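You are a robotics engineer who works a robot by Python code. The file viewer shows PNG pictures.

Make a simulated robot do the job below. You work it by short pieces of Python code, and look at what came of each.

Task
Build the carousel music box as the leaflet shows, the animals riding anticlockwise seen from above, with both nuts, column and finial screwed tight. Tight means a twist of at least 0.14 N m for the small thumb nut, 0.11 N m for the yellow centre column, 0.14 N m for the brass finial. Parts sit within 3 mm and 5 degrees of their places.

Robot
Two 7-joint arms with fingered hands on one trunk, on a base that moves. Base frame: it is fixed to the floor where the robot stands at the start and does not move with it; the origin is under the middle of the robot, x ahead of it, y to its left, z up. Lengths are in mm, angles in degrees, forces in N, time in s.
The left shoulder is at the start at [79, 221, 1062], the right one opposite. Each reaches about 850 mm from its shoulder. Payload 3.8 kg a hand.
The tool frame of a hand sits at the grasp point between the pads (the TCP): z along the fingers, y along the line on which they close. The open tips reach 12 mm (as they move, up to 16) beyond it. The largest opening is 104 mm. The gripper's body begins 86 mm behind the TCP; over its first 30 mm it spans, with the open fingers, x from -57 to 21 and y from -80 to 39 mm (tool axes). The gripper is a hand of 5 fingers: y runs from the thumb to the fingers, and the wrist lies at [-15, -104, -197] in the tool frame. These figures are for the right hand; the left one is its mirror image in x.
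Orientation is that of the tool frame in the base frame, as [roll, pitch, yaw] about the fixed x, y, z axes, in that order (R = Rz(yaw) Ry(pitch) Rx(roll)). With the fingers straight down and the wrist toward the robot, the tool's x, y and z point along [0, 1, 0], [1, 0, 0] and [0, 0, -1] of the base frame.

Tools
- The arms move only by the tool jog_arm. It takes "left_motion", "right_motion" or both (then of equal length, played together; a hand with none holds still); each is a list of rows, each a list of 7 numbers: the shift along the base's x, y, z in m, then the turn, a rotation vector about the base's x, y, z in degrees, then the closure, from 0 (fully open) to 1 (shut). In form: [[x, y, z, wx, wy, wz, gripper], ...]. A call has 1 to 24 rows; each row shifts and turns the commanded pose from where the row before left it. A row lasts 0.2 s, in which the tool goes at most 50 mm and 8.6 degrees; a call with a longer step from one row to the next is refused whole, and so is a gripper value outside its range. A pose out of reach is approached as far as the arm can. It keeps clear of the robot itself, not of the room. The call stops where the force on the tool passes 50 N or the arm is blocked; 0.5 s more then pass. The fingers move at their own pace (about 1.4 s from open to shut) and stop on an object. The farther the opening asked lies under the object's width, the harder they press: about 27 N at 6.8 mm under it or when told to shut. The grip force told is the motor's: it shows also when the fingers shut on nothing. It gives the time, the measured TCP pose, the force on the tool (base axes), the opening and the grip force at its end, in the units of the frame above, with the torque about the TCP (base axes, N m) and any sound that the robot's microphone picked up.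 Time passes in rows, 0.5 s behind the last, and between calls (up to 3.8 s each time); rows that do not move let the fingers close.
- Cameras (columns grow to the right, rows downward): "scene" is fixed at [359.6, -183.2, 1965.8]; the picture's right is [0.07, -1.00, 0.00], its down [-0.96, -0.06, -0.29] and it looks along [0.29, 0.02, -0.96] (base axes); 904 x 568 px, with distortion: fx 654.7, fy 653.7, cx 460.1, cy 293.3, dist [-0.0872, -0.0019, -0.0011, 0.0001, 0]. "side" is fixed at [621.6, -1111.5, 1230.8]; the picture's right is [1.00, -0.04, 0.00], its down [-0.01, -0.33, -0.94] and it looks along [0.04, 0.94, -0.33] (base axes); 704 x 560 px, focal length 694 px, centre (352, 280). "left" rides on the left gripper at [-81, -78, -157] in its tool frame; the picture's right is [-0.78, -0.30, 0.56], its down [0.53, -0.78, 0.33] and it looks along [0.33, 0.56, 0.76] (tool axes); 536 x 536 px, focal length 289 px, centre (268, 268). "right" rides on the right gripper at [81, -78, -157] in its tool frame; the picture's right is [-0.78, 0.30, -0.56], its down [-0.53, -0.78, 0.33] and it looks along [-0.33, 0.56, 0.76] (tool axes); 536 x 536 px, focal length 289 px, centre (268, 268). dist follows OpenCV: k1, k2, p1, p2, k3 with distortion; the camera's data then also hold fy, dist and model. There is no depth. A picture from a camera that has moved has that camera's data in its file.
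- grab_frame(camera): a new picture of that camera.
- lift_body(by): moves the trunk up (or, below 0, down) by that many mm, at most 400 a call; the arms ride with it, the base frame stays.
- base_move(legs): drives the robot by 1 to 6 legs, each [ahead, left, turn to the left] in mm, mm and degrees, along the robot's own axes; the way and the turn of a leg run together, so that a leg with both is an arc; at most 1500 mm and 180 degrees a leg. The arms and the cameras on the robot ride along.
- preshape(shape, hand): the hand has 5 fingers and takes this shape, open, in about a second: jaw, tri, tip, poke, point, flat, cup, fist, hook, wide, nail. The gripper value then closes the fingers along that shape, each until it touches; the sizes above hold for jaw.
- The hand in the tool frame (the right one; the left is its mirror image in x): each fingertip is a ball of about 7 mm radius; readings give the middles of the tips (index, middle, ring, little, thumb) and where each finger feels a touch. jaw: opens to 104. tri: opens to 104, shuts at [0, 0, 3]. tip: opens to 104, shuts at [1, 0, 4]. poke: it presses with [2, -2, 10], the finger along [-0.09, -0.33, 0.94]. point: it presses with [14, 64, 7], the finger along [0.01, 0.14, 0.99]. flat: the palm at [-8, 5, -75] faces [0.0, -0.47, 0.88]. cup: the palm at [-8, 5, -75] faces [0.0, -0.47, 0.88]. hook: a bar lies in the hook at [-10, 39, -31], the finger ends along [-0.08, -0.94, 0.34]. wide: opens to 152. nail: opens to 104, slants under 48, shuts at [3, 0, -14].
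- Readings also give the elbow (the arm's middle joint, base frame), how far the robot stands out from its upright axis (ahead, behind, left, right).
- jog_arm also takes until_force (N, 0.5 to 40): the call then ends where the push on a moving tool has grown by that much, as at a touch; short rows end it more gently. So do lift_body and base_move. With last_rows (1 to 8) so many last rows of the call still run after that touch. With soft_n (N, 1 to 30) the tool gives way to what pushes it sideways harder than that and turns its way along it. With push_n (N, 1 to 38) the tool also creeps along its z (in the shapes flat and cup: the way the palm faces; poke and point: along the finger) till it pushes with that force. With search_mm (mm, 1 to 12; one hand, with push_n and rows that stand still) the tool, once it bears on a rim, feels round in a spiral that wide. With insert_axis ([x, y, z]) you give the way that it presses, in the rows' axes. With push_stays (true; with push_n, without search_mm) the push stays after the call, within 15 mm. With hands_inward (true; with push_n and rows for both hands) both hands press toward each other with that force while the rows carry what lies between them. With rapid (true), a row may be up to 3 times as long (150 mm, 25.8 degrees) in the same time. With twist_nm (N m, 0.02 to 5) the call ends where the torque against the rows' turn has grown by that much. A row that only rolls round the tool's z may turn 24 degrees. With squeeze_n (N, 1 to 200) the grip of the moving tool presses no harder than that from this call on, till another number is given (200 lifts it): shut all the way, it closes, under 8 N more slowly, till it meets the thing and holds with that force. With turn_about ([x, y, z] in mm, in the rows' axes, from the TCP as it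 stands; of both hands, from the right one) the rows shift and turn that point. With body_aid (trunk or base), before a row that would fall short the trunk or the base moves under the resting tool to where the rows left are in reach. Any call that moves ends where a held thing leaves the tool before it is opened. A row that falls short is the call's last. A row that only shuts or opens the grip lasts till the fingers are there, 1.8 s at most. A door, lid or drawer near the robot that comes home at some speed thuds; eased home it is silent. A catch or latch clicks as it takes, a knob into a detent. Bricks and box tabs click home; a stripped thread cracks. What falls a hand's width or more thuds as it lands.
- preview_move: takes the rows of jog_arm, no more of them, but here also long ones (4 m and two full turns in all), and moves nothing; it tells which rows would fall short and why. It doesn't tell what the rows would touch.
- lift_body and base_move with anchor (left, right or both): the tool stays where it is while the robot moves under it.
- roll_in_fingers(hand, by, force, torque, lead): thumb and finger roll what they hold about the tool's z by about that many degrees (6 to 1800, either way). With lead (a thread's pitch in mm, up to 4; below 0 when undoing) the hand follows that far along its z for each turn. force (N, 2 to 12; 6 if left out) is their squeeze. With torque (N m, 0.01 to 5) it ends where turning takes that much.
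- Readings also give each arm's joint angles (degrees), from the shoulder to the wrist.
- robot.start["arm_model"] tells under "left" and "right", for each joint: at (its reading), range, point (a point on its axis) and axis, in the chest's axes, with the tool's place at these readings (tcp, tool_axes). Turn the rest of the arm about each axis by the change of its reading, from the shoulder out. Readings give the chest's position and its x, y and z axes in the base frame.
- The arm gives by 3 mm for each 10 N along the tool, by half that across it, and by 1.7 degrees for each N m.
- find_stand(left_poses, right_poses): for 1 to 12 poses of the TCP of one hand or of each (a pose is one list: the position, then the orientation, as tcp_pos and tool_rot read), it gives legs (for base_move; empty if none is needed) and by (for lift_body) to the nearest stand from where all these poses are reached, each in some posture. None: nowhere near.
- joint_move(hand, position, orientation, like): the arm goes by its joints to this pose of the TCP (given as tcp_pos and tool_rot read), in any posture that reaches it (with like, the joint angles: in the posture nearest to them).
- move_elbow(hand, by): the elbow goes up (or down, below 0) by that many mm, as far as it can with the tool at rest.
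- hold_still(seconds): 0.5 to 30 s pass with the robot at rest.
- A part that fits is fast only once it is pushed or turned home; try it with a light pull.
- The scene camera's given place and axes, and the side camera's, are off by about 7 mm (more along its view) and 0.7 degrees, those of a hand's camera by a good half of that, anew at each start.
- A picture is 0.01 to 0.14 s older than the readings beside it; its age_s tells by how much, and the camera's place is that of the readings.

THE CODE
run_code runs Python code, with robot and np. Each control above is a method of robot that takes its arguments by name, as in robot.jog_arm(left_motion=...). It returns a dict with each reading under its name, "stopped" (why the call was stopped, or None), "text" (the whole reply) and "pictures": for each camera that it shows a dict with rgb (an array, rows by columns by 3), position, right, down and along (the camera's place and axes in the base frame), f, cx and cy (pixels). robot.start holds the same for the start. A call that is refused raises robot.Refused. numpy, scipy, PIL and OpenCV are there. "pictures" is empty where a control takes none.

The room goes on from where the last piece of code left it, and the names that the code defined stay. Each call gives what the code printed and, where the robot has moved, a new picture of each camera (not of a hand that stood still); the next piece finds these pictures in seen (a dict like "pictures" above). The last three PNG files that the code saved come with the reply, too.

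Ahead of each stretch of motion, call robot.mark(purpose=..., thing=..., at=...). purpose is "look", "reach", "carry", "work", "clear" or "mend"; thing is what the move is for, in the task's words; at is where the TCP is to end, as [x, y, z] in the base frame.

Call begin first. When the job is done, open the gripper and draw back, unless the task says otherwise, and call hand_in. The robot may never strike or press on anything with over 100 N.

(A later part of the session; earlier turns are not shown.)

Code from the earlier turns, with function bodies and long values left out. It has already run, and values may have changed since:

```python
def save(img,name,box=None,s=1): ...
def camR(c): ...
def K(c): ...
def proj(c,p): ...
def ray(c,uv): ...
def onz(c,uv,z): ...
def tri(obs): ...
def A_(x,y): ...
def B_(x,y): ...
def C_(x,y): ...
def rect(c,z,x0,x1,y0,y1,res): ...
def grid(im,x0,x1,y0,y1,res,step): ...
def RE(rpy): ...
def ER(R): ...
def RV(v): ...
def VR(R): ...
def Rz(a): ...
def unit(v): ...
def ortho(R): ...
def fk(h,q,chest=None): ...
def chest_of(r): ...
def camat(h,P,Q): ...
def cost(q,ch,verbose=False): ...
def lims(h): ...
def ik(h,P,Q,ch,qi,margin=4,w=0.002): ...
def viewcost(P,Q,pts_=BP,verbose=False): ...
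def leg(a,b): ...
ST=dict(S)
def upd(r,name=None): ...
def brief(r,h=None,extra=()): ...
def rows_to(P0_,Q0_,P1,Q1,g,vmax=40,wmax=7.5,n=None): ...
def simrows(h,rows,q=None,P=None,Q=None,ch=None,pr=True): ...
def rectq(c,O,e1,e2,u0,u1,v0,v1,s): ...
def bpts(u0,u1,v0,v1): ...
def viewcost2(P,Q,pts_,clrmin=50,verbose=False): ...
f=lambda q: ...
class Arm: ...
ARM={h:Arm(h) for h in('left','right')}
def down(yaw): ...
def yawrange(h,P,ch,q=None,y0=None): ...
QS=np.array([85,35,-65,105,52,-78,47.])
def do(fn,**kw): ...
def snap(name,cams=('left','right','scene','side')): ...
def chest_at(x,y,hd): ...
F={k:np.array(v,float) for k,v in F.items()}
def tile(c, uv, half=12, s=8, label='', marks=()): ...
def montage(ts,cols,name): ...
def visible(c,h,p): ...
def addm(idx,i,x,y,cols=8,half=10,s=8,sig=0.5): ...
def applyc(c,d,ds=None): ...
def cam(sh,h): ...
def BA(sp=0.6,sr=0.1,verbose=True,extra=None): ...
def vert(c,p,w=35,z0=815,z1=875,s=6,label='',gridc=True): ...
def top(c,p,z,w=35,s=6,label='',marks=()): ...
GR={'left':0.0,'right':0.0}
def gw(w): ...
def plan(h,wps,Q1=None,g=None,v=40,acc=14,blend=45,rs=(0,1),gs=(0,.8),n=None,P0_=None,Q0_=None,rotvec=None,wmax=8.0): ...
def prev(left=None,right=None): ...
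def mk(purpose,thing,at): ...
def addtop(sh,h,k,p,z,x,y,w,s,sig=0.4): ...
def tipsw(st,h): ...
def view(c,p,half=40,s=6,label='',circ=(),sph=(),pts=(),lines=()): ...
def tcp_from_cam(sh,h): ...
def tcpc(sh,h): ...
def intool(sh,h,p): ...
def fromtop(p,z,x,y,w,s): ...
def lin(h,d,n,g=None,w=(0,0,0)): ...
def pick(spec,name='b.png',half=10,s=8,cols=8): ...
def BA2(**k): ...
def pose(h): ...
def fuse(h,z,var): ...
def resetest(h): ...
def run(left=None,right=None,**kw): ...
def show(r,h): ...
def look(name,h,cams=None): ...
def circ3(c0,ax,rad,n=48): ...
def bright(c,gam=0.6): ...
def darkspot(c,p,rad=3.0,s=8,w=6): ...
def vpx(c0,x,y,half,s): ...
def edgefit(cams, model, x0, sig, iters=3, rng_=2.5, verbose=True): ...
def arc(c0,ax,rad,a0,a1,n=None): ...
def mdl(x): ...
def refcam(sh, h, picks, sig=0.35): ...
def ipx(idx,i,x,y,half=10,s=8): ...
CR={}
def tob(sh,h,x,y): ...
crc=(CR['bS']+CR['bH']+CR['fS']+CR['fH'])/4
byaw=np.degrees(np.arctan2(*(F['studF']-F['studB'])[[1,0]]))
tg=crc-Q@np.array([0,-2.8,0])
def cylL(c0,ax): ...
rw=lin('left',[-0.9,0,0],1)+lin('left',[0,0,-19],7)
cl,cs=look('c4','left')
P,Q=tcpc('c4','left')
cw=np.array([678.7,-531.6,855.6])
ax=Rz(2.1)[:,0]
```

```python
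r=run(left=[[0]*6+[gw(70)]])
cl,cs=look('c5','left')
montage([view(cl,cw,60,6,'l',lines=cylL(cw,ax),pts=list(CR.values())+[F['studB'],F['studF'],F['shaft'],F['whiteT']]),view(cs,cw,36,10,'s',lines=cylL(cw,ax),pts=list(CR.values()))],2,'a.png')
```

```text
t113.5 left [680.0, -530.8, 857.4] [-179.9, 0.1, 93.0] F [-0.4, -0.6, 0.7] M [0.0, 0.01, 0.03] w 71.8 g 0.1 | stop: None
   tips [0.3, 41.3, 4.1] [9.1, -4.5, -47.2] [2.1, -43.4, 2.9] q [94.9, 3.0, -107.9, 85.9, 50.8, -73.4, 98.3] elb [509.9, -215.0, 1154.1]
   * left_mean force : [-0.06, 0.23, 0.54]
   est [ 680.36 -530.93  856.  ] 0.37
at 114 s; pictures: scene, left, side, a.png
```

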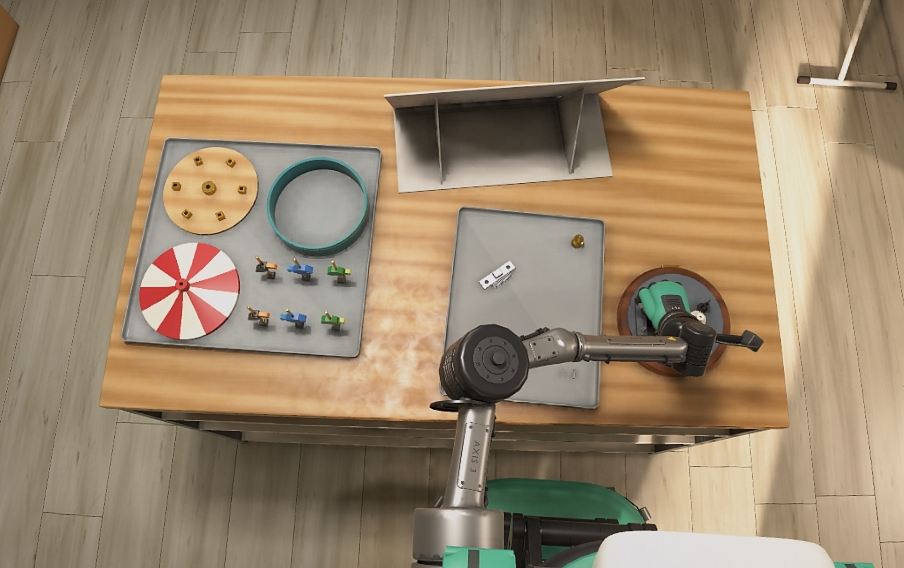

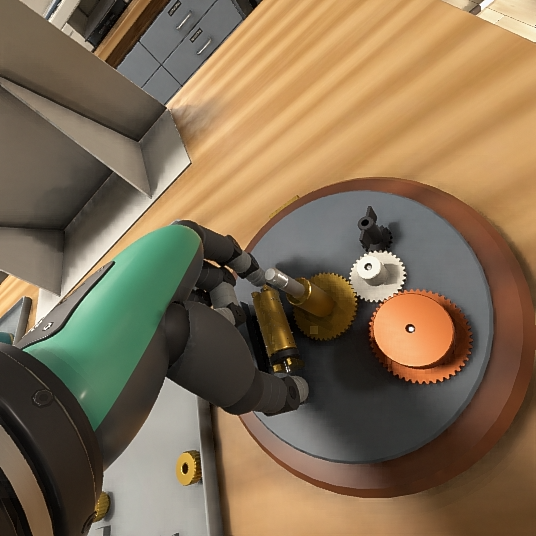

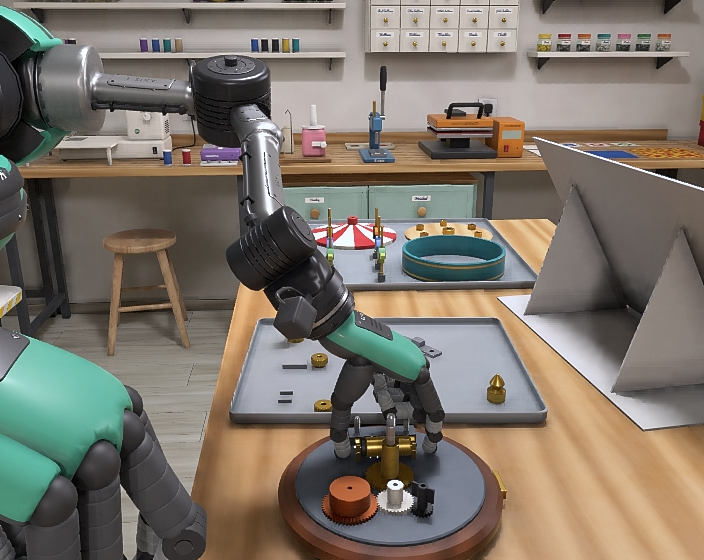

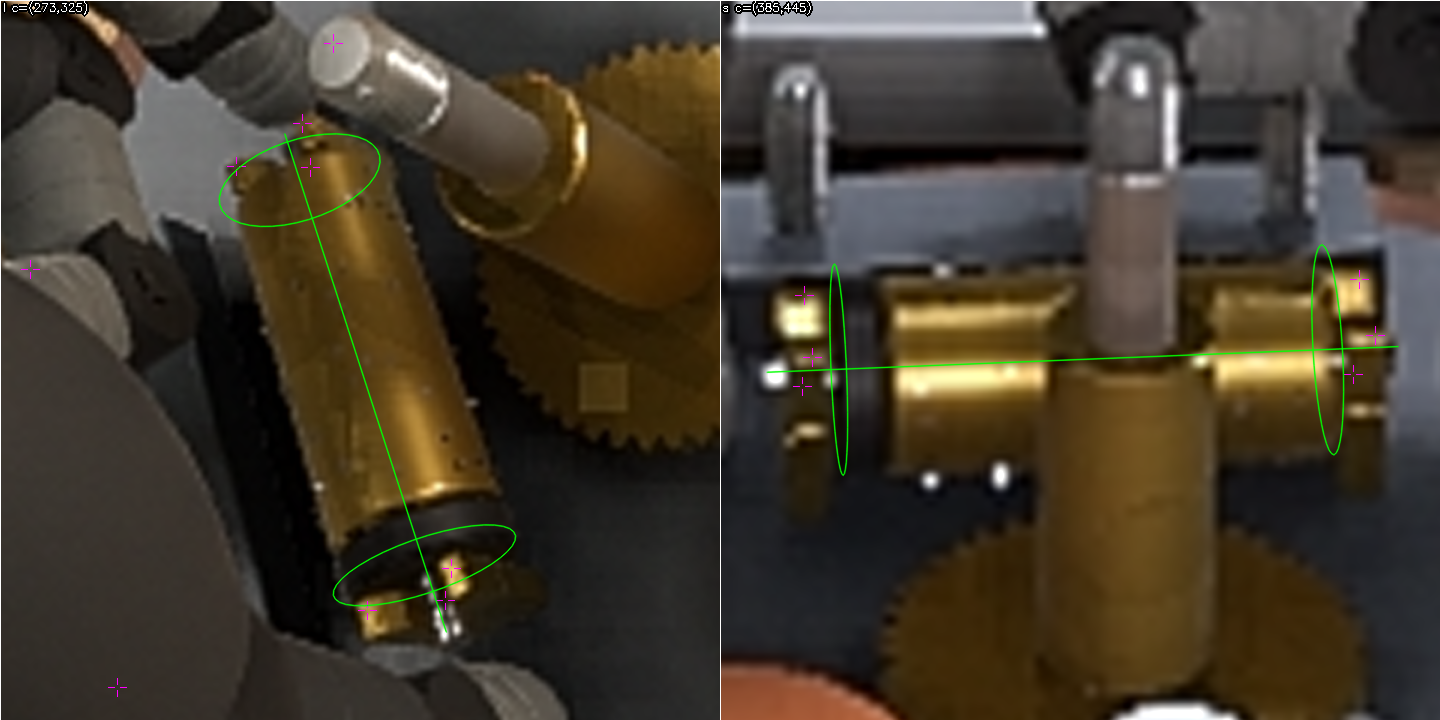

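```python
def longrows(h,poses,P=None,Q=None):
    if P is None: P,Q=pose(h)
    out=[]
    for p,yaw in poses:
        Q2=down(yaw) if np.isscalar(yaw) else yaw
        out.append([*map(float,(np.array(p)-P)/1000),*map(float,VR(Q2@Q.T)),GR[h]]); P,Q=np.array(p,float),Q2
    return out
cm=(F['combL']+F['combR'])/2; sm=(F['studF']+F['studB'])/2; P,Q=pose('left')
for y0,y1 in[(129.2,182),(-50.8,2)]:
    print(y0,y1); prev(left=longrows('left',[(P+[0,0,90],93),([*cm[:2],920],y0),([*cm[:2],839],y0),([*cm[:2],920],y0),([*sm[:2],925],y1),([*sm[:2],868],y1)]))
print('right'); prev(right=longrows('right',[([*cm[:2],940],129.2),([*cm[:2],839],129.2),([*cm[:2],920],129.2),([*sm[:2],925],182),([*sm[:2],868],182)]))
```

```text
129.2 182
left hand would fall short: row 6 (row 6: joint 2, 6 at its end (1 is at the shoulder); short by 7.0 mm and 0.0 degrees; the last pose is in reach with the trunk moved by -100.0 mm; with body_aid the robot looks for a place from which the rows are in reach)
left fingertips at the last pose, as now bent (base frame): [[676.0, -459.0, 865.0], [669.0, -504.0, 916.0], [653.0, -507.0, 926.0], [641.0, -510.0, 933.0], [678.0, -543.0, 865.0]]
-50.8 2
left hand would fall short: row 3, 4 (row 3: the arm is stretched; short by 72.0 mm and 1.0 degrees; another posture of the arm reaches the last pose; with body_aid the robot looks for a place from which the rows are in reach)
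left fingertips at the last pose, as now bent (base frame): [[679.0, -541.0, 865.0], [686.0, -495.0, 916.0], [702.0, -493.0, 926.0], [714.0, -490.0, 933.0], [677.0, -457.0, 865.0]]
right
right hand would fall short: row 1, 2, 3, 4, 5 (row 1: the arm would meet the other arm; short by 348.0 mm and 16.0 degrees; another posture of the arm reaches the last pose; with body_aid the robot looks for a place from which the rows are in reach)
right fingertips at the last pose, as now bent (base frame): [[669.0, -474.0, 863.0], [687.0, -474.0, 863.0], [704.0, -507.0, 922.0], [715.0, -508.0, 929.0], [679.0, -530.0, 864.0]]
at 114 s; pictures: scene, side
```

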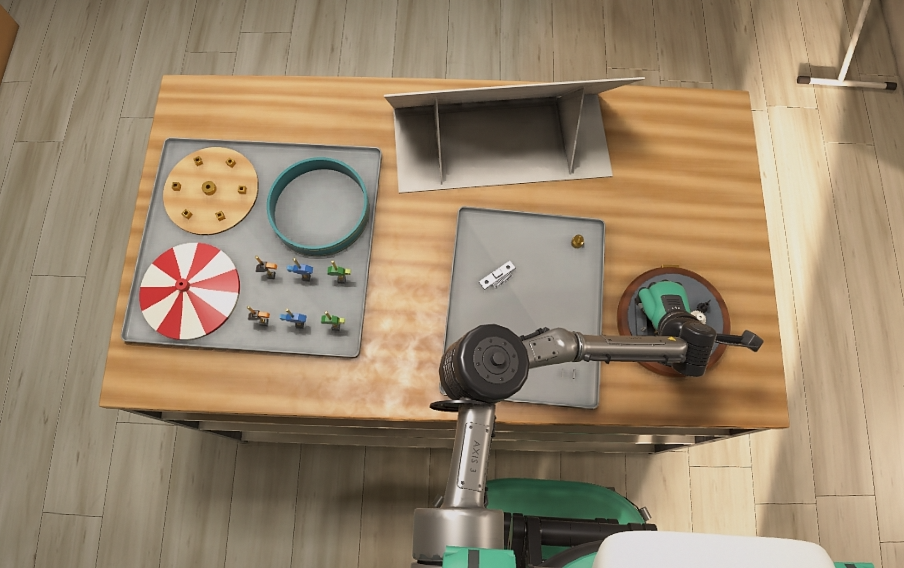

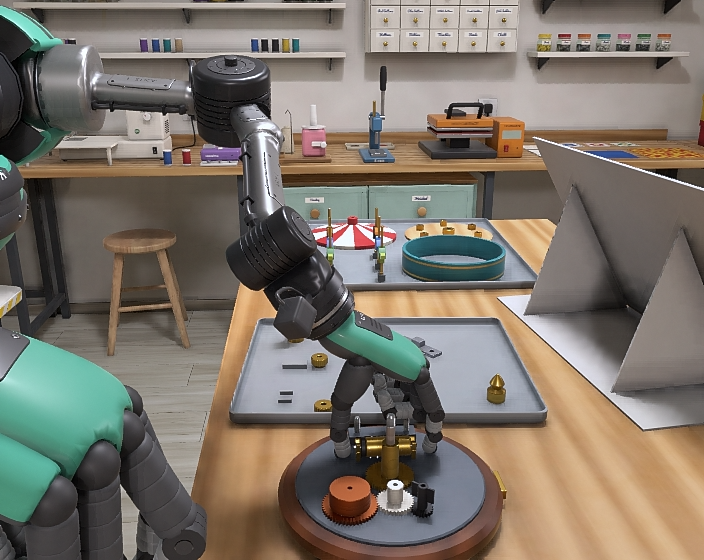

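```python
ch=chest_of(ST)
for p,y in[([*cm[:2],839],129.2),([*sm[:2],868],182),([*F['studF'][:2],875],210),([*F['studB'][:2],875],154),([*F['nut1'][:2],836],130),([*F['nut2'][:2],836],90)]:
    q,e,ps=ARM['right'].ik(p,down(y),ch,QS,it=100,center=8); print(p,y,np.round(q),round(e,1),ps[3])
P,Q=pose('left')
rl=plan('left',[P+[0,0,150],[700,-250,1040],[720,0,1020]],down(110),gw(60),v=45,acc=14,rs=(.2,1))
tg=np.array([*cm[:2],875.])
rr=plan('right',[[640,-560,1010],tg+[0,-20,90],tg],down(129.2),gw(28),v=45,acc=14,blend=60)
rr=[[0,0,0,0,0,0,GR['right']]]*2+rr
print(len(rl),len(rr)); n=max(len(rl),len(rr)); rl=rl+[[0]*6+[rl[-1][6]]]*(n-len(rl)); rr=rr+[[0]*6+[rr[-1][6]]]*(n-len(rr))
if n<=23 and prev(left=rl+lin('left',[0,0,0],1,rl[-1][6]),right=rr+lin('right',[0,0,-37],1,rr[-1][6])):
    mk('reach','comb',[*tg[:2],839]); r=run(left=rl,right=rr); cr,cs=look('m0','right',('left','right','side','scene'))
    tw=tipsw(ST,'right')
    montage([top(cr,cm,827.7,45,8,'r',[(F['combL'],3.5),(F['combR'],3.5)]),view(cs,cm+[0,0,20],45,8,'s',pts=[F['combL'],F['combR'],cm+[0,0,9]],sph=[(t,7) for t in tw])],2,'a.png')
```

```text
[np.float64(748.9319599049022), np.float64(-241.2829601434571), 839] 129.2 [ 75.  -6. -81.  53.  51. -52.  25.] 0.0 [ 484.32 -583.43 1070.8 ]
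[np.float64(677.3860992832393), np.float64(-500.73453057204847), 868] 182 [ 70.  40. -71.  86. 100. -67. -55.] 0.0 [ 437.38 -808.21 1074.16]
[np.float64(702.4515551333487), np.float64(-499.85071073333603), 875] 210 [ 76.  25. -71.  61. 106. -88. -88.] 0.0 [ 478.67 -740.   1085.69]
[np.float64(652.3206434331299), np.float64(-501.61835041076085), 875] 154 [ 68.  50. -72. 107.  79. -54. -13.] 0.0 [ 402.67 -849.37 1079.9 ]
[np.float64(612.7389375943005), np.float64(-290.1885541620473), 836] 130 [ 69.  15. -86.  99.  36. -65.  48.] 0.0 [ 473.46 -690.76 1040.86]
[np.float64(618.0951274978986), np.float64(-415.1740128262317), 836] 90 [ 66.  28. -85. 113.  25. -88.  84.] 0.0 [ 451.   -753.44 1036.49]
18 21
every row is in reach
t118.4 left [717.9, 1.4, 1020.1] [179.6, 0.0, 110.2] F [0.5, -0.2, 0.1] M [-0.01, 0.03, -0.03] w 60.1 g 0.0 | stop: None
   tips [0.0, 37.4, 4.1] [9.1, -4.5, -47.2] [0.1, -36.4, 3.1] q [110.1, 78.9, -98.0, 101.9, 66.9, -67.8, 47.7] elb [301.0, 79.4, 1187.6]
   est [ 718.24    1.17 1020.08] 0.82
t118.4 right [749.8, -241.0, 872.9] [-179.8, -0.3, 129.0] F [0.0, -0.2, -0.5] M [0.0, 0.01, -0.03] w 27.7 g 0.1 | stop: None
   tips [8.9, 20.9, 4.4] [-9.6, 21.9, 4.3] [-0.1, -22.3, 2.3] q [82.6, -4.3, -87.3, 57.0, 59.7, -51.9, 28.8] elb [498.5, -589.7, 1102.1]
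   est [ 749.72 -241.03  873.1 ] 0.85
at 118 s; pictures: scene, right, left, side, a.png
```

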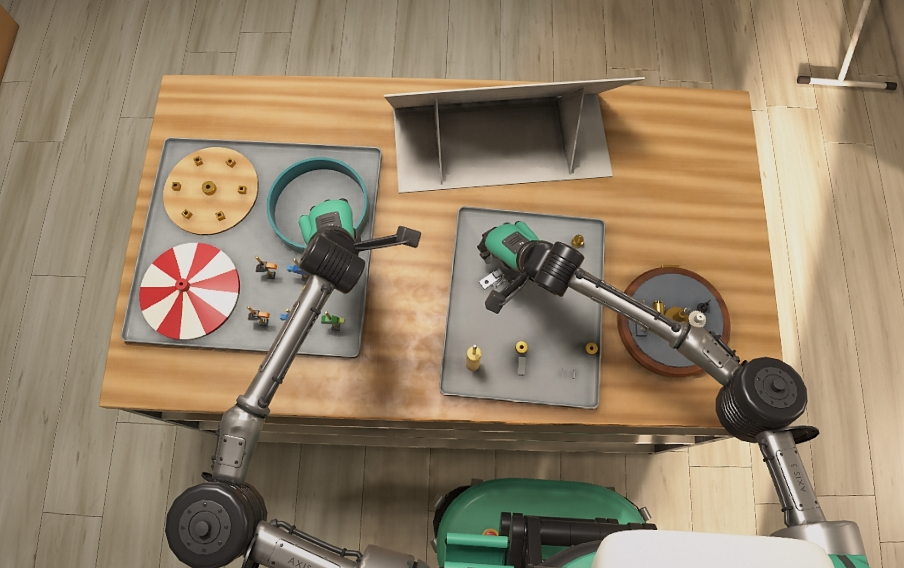

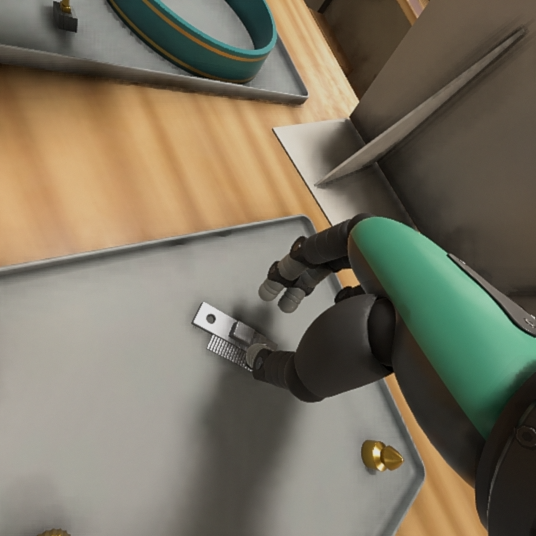

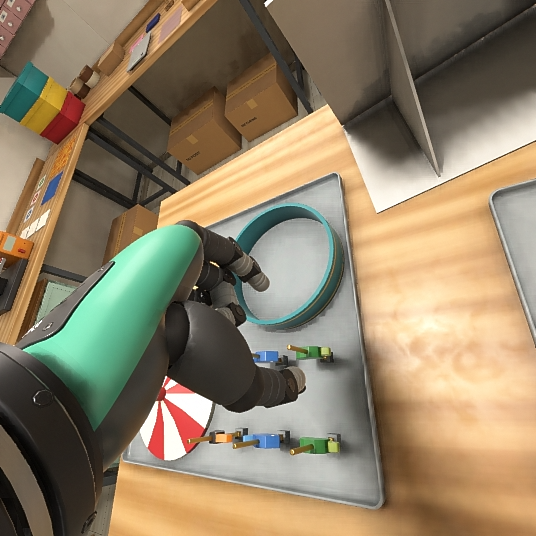

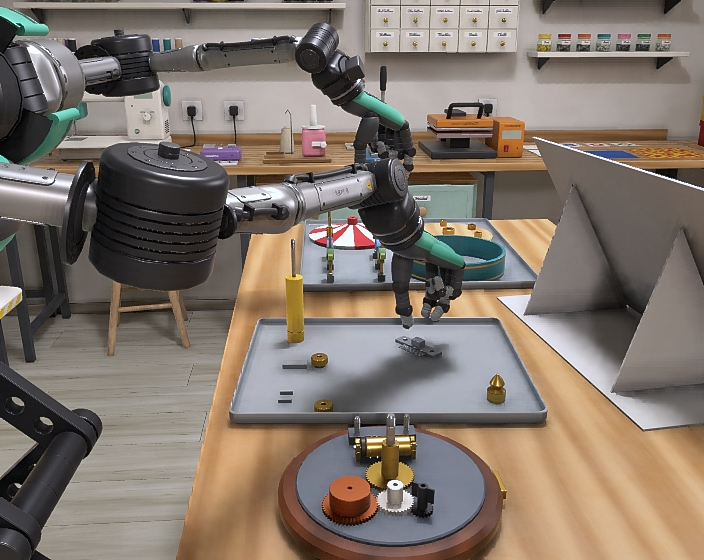

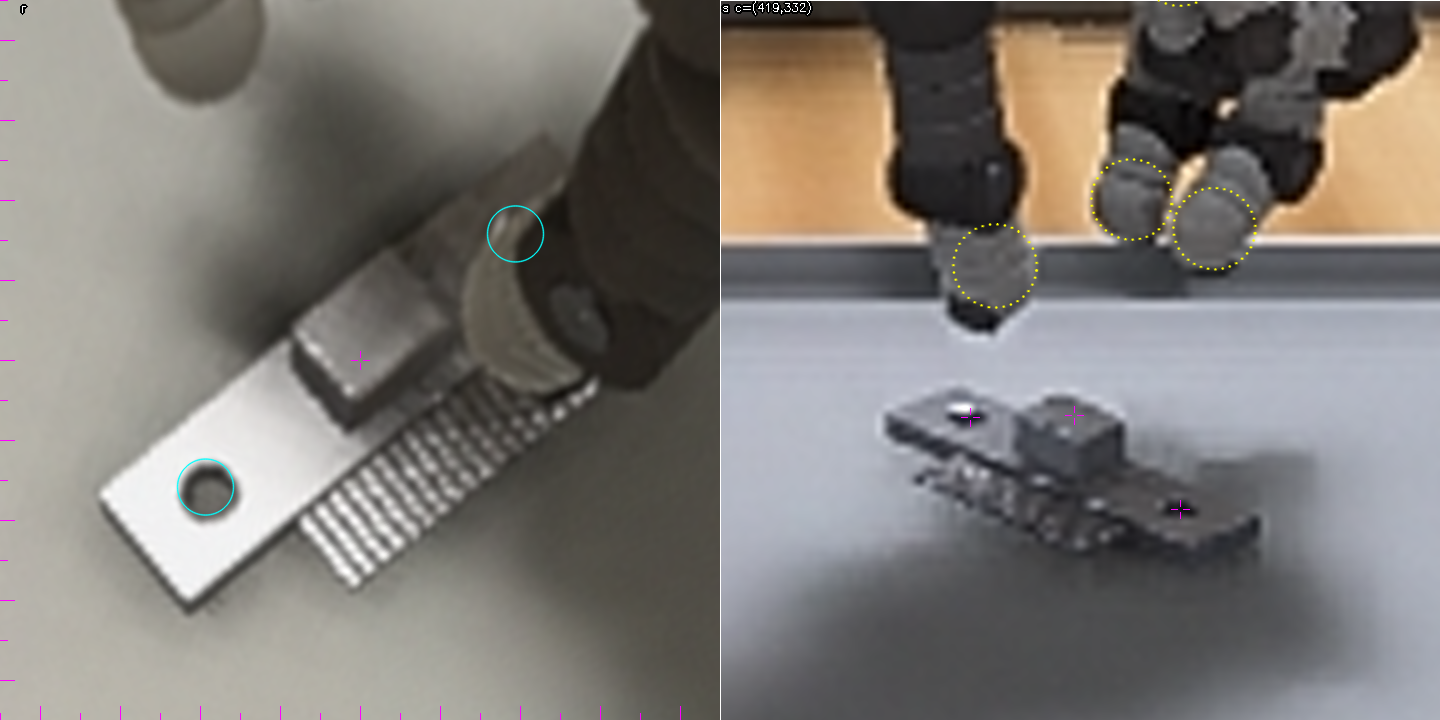

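```python
Q=down(129.2)@RV([-3.5,0,0]); tg=cm+[-0.3,-0.3,0]-down(129.2)@np.array([0,0.3,0]); tg[2]=837.3
rw=plan('right',[tg+[0,0,20],tg],Q,gw(22),v=14,acc=7,blend=10)
r=run(right=rw+[[0]*6+[1.0]],squeeze_n=10)
cr,cs=look('m1','right'); tw=tipsw(ST,'right')
def combL(c0,R):
    # comb outline: c0 = middle of the plate's top, R columns = along, outward, up
    def W(p): return np.array(c0)+np.array(p,float)@R.T
    a=np.linspace(0,2*np.pi,24)
    return [W([(-35,-9,0),(35,-9,0),(35,9,0),(-35,9,0),(-35,-9,0)]),W([(-8,-6,8.5),(8,-6,8.5),(8,6,8.5),(-8,6,8.5),(-8,-6,8.5)])]+[W(np.stack([s_*25+3.5*np.cos(a),3.5*np.sin(a),0*a],1)) for s_ in(-1,1)]
Rc=Rz(-50.8)
montage([view(bright(cr),cm,60,6,'r',lines=combL(cm,Rc)),view(bright(cs),cm+[0,0,5],45,8,'s',lines=combL(cm,Rc))],2,'a.png')
```

```text
t120.5 right [749.7, -240.8, 838.8] [176.5, 0.1, 128.9] F [-0.8, 0.1, 2.6] M [-0.04, -0.03, -0.05] w 12.3 g 8.3 | stop: None
   tips [8.4, 14.1, 4.4] [-9.7, 13.8, 4.1] [-0.1, -16.0, 2.6] q [78.7, -3.0, -89.5, 58.5, 52.6, -45.9, 33.3] elb [490.7, -600.0, 1083.3]
   * right_touch : [[8.4, 9.1, 5.0], [-7.0, 11.7, 11.2], None, None, [-5.2, -17.1, 10.7]]
   est [ 748.88 -241.41  837.86] 0.55
at 121 s; pictures: scene, right, side, a.png
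```

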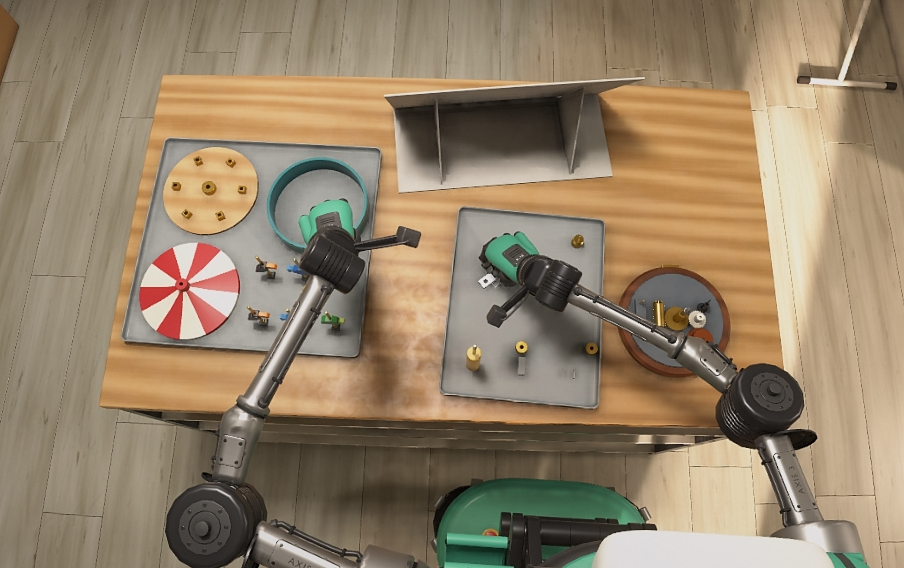

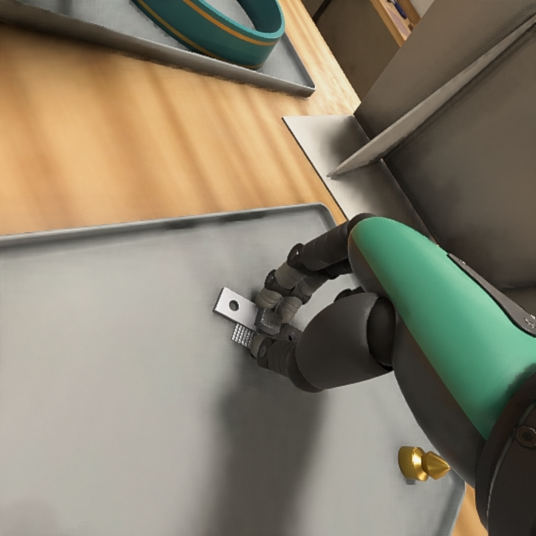

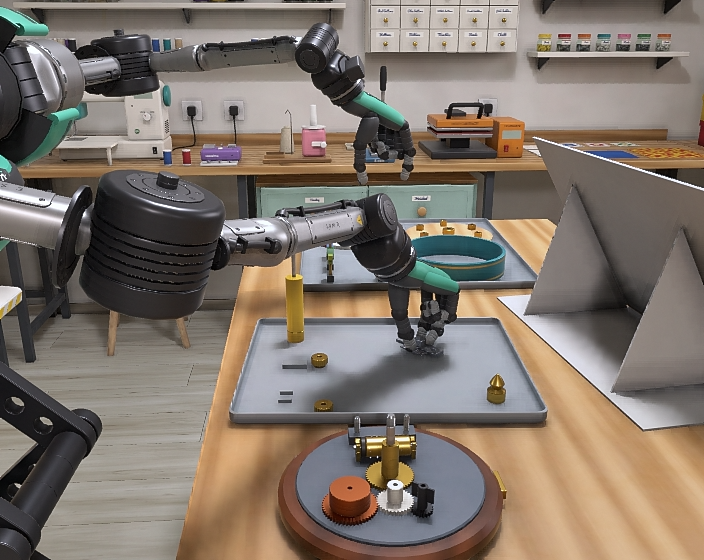

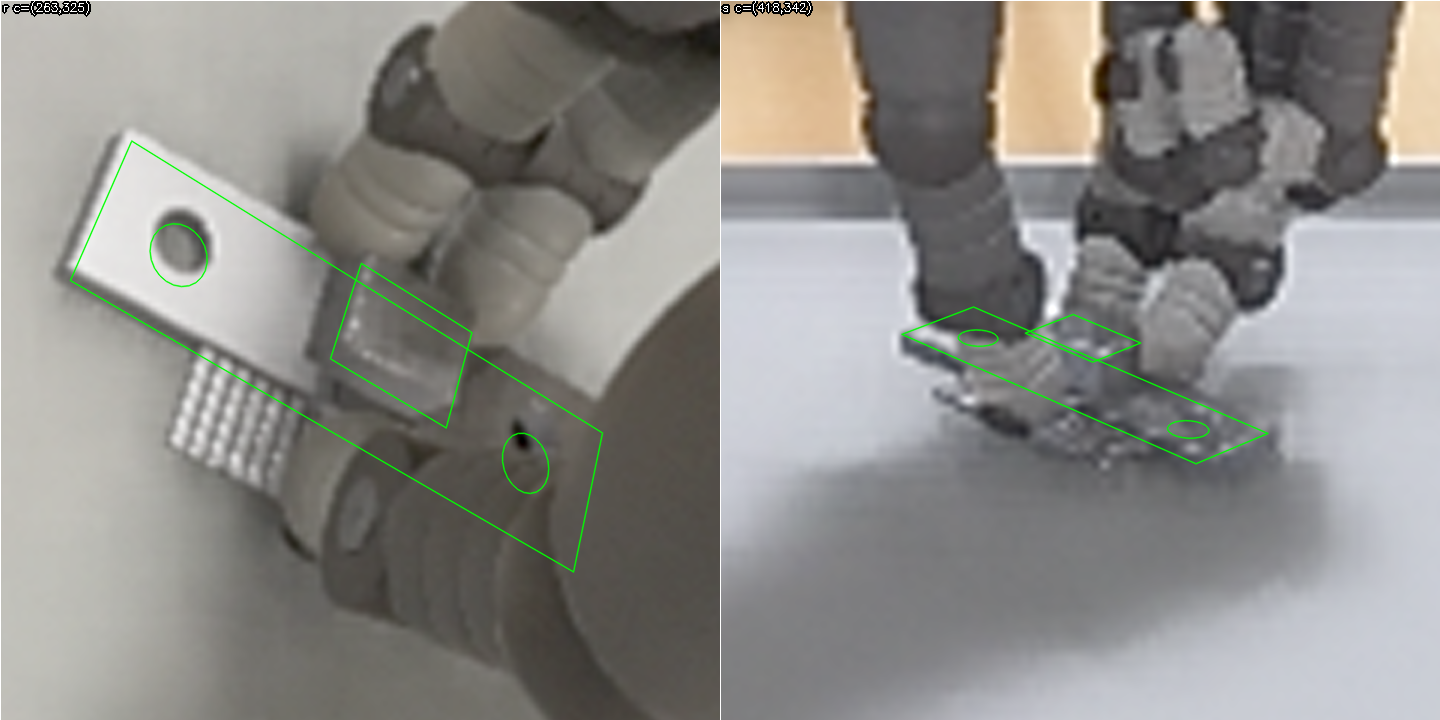

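```python
r=run(right=lin('right',[0.4,0.3,1.3],2)+[[0]*6+[1.0]]*2)
cr,cs=look('m2','right')
montage([view(bright(cr),cm,60,6,'r',lines=combL(cm,Rc)),view(bright(cs),cm+[0,0,5],45,8,'s',lines=combL(cm,Rc))],2,'a.png')
```

```text
t122.5 right [749.3, -240.4, 840.8] [176.5, 0.2, 129.0] F [-0.6, -0.6, 0.1] M [-0.02, 0.03, 0.0] w 12.9 g 10.6 | stop: None
   tips [7.7, 14.6, 4.6] [-9.7, 13.8, 4.1] [-1.7, -15.2, 2.5] q [78.8, -2.8, -89.4, 58.9, 52.6, -46.1, 33.3] elb [492.0, -598.6, 1082.5]
   * right_mean force : [0.07, 0.06, -0.71]
   * right_touch : [[7.9, 9.2, 4.1], [-9.4, 12.4, 10.8], None, None, [-5.5, -17.4, 10.9]]
   est [ 749.2  -241.    839.77] 0.43
at 122 s; pictures: scene, side, a.png
```

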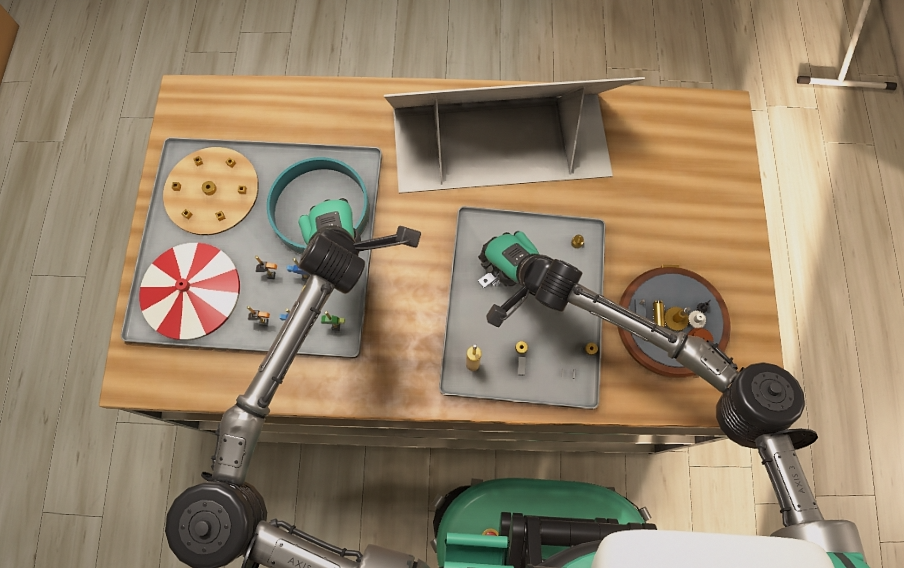

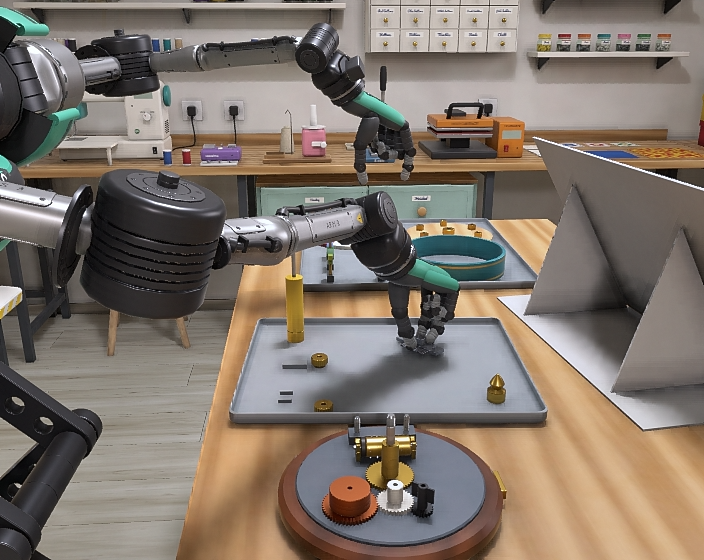

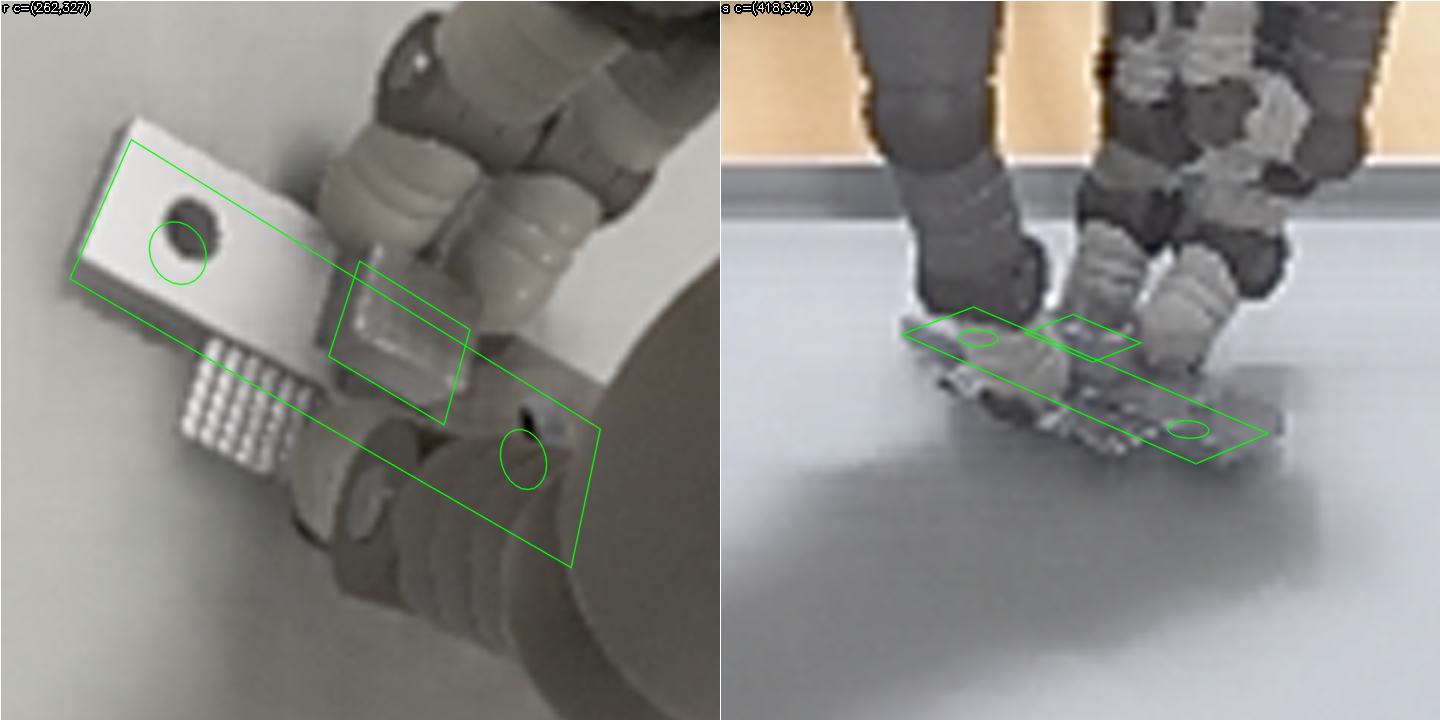

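```python
mk('mend','comb',[751,-239.5,839])
ty=down(129.2)[:,1]
r=run(right=lin('right',[0,0,-1.2],1)+[[0]*6+[gw(19)]])
P,Q=pose('right'); w=VR(down(129.2)@RV([-1,0,0])@Q.T)
r=run(right=lin('right',ty*2.3+[0,0,4.5],2,w=w))
cr,cs=look('m3','right')
cm2=cm+ty*2
montage([view(bright(cr),cm,60,6,'r',lines=combL(cm2,Rc)),top(bright(cr),cm,827.7,45,8,'r')],2,'a.png')
```

```text
t123.8 right [750.2, -242.5, 838.6] [176.5, 0.2, 129.0] F [-0.8, 0.2, -0.2] M [0.03, -0.02, -0.01] w 20.4 g 0.1 | stop: None
   tips [7.9, 15.8, 4.5] [-8.9, 17.5, 4.4] [-0.4, -17.6, 3.9] q [78.6, -2.9, -89.4, 58.5, 52.6, -45.9, 33.1] elb [490.1, -596.9, 1085.6]
   est [ 749.2  -241.18  838.63] 0.38
t125.2 right [752.1, -241.0, 842.3] [178.9, -0.3, 129.3] F [0.7, 0.2, 1.0] M [0.03, 0.04, 0.0] w 19.9 g 0.0 | stop: None
   tips [7.9, 15.8, 4.5] [-8.9, 17.5, 4.4] [-0.6, -16.8, 2.6] q [79.3, -5.0, -88.2, 54.6, 56.9, -47.8, 28.5] elb [491.7, -589.7, 1085.8]
   est [ 751.19 -239.97  842.98] 0.39
at 125 s; pictures: scene, right, side, a.png
```

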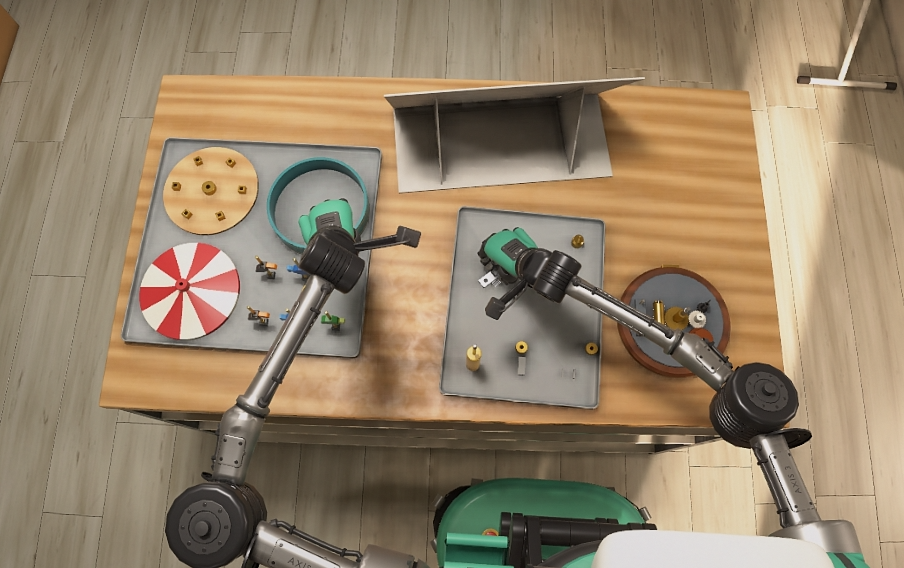

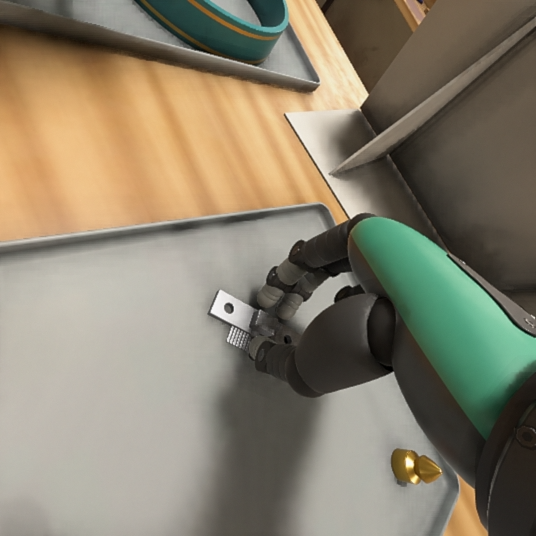

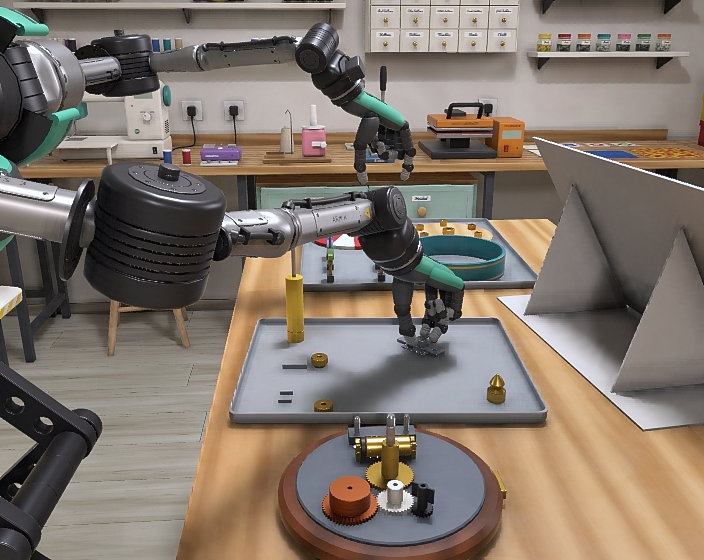

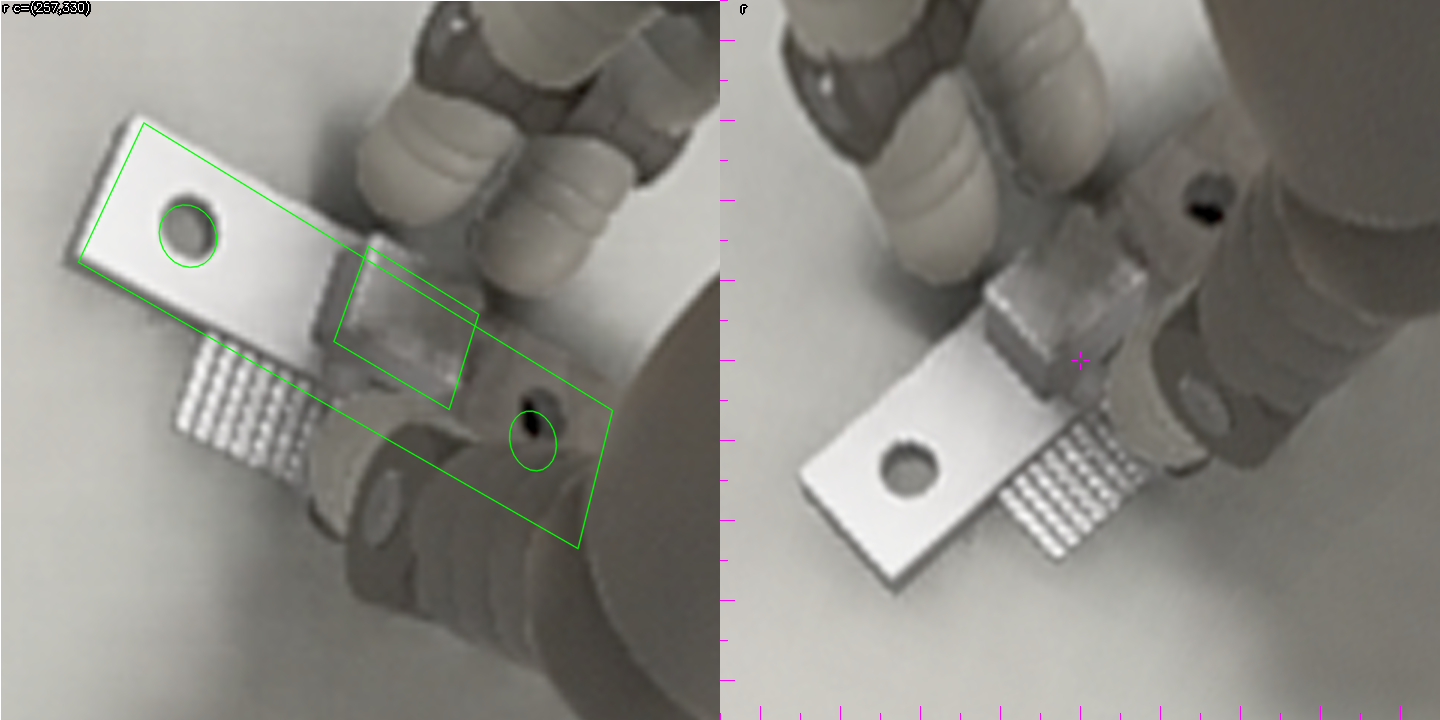

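```python
cm2=np.array([752.2,-238.7,827.7]); Rc=Rz(-48.4)
P,Q=pose('right'); d=cm2-P-down(131.6)@np.array([-0.3,0.3,0]); d[2]=0
r=run(right=lin('right',d,2,gw(14.5),w=[0,0,2.3])+lin('right',[0,0,-5.5],5,gw(14.5)),until_force=1.5)
r=run(right=lin('right',[0,0,0.3],1)+[[0]*6+[1.0]],squeeze_n=10)
cr,cs=look('m4','right')
montage([view(bright(cr),cm,60,6,'r',lines=combL(cm2,Rc)),view(bright(cs),cm+[0,0,5],45,8,'s',lines=combL(cm2,Rc))],2,'a.png')
```

```text
t126.7 right [752.3, -239.4, 841.2] [178.9, -0.2, 131.5] F [0.5, 0.3, -1.4] M [0.03, -0.01, -0.03] w 14.9 g 7.7 | stop: stopped in row 5 (right hand): the force on the tool changed by as much as was asked; the commanded pose now lies on the row's line, as far along as the tool got
   tips [7.6, 14.2, 3.5] [-8.7, 13.2, 3.2] [1.4, -9.5, 2.3] q [78.9, -5.3, -87.7, 53.4, 58.7, -46.9, 24.5] elb [492.2, -588.3, 1087.5]
   * right_touch : [[8.1, 8.6, 2.9], [-8.4, 6.9, 4.3], None, None, [0.0, -4.3, 1.0]]
   est [ 752.3 -239.4  841.2] 0.89
t127.6 right [752.0, -240.2, 841.9] [178.9, -0.2, 131.5] F [0.3, -0.6, 0.3] M [0.02, 0.03, 0.0] w 13.0 g 9.8 | stop: None
   tips [7.8, 12.9, 3.0] [-9.3, 11.7, 2.1] [0.1, -10.0, 1.7] q [79.0, -5.2, -87.7, 53.7, 58.7, -47.1, 24.7] elb [492.2, -588.3, 1087.5]
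   * right_touch : [[7.7, 6.9, 3.1], [-7.5, 6.1, 3.1], None, None, [-0.1, -4.2, 3.3]]
   est [ 752.3 -239.4  841.2] 0.89
at 128 s; pictures: scene, right, side, a.png
```

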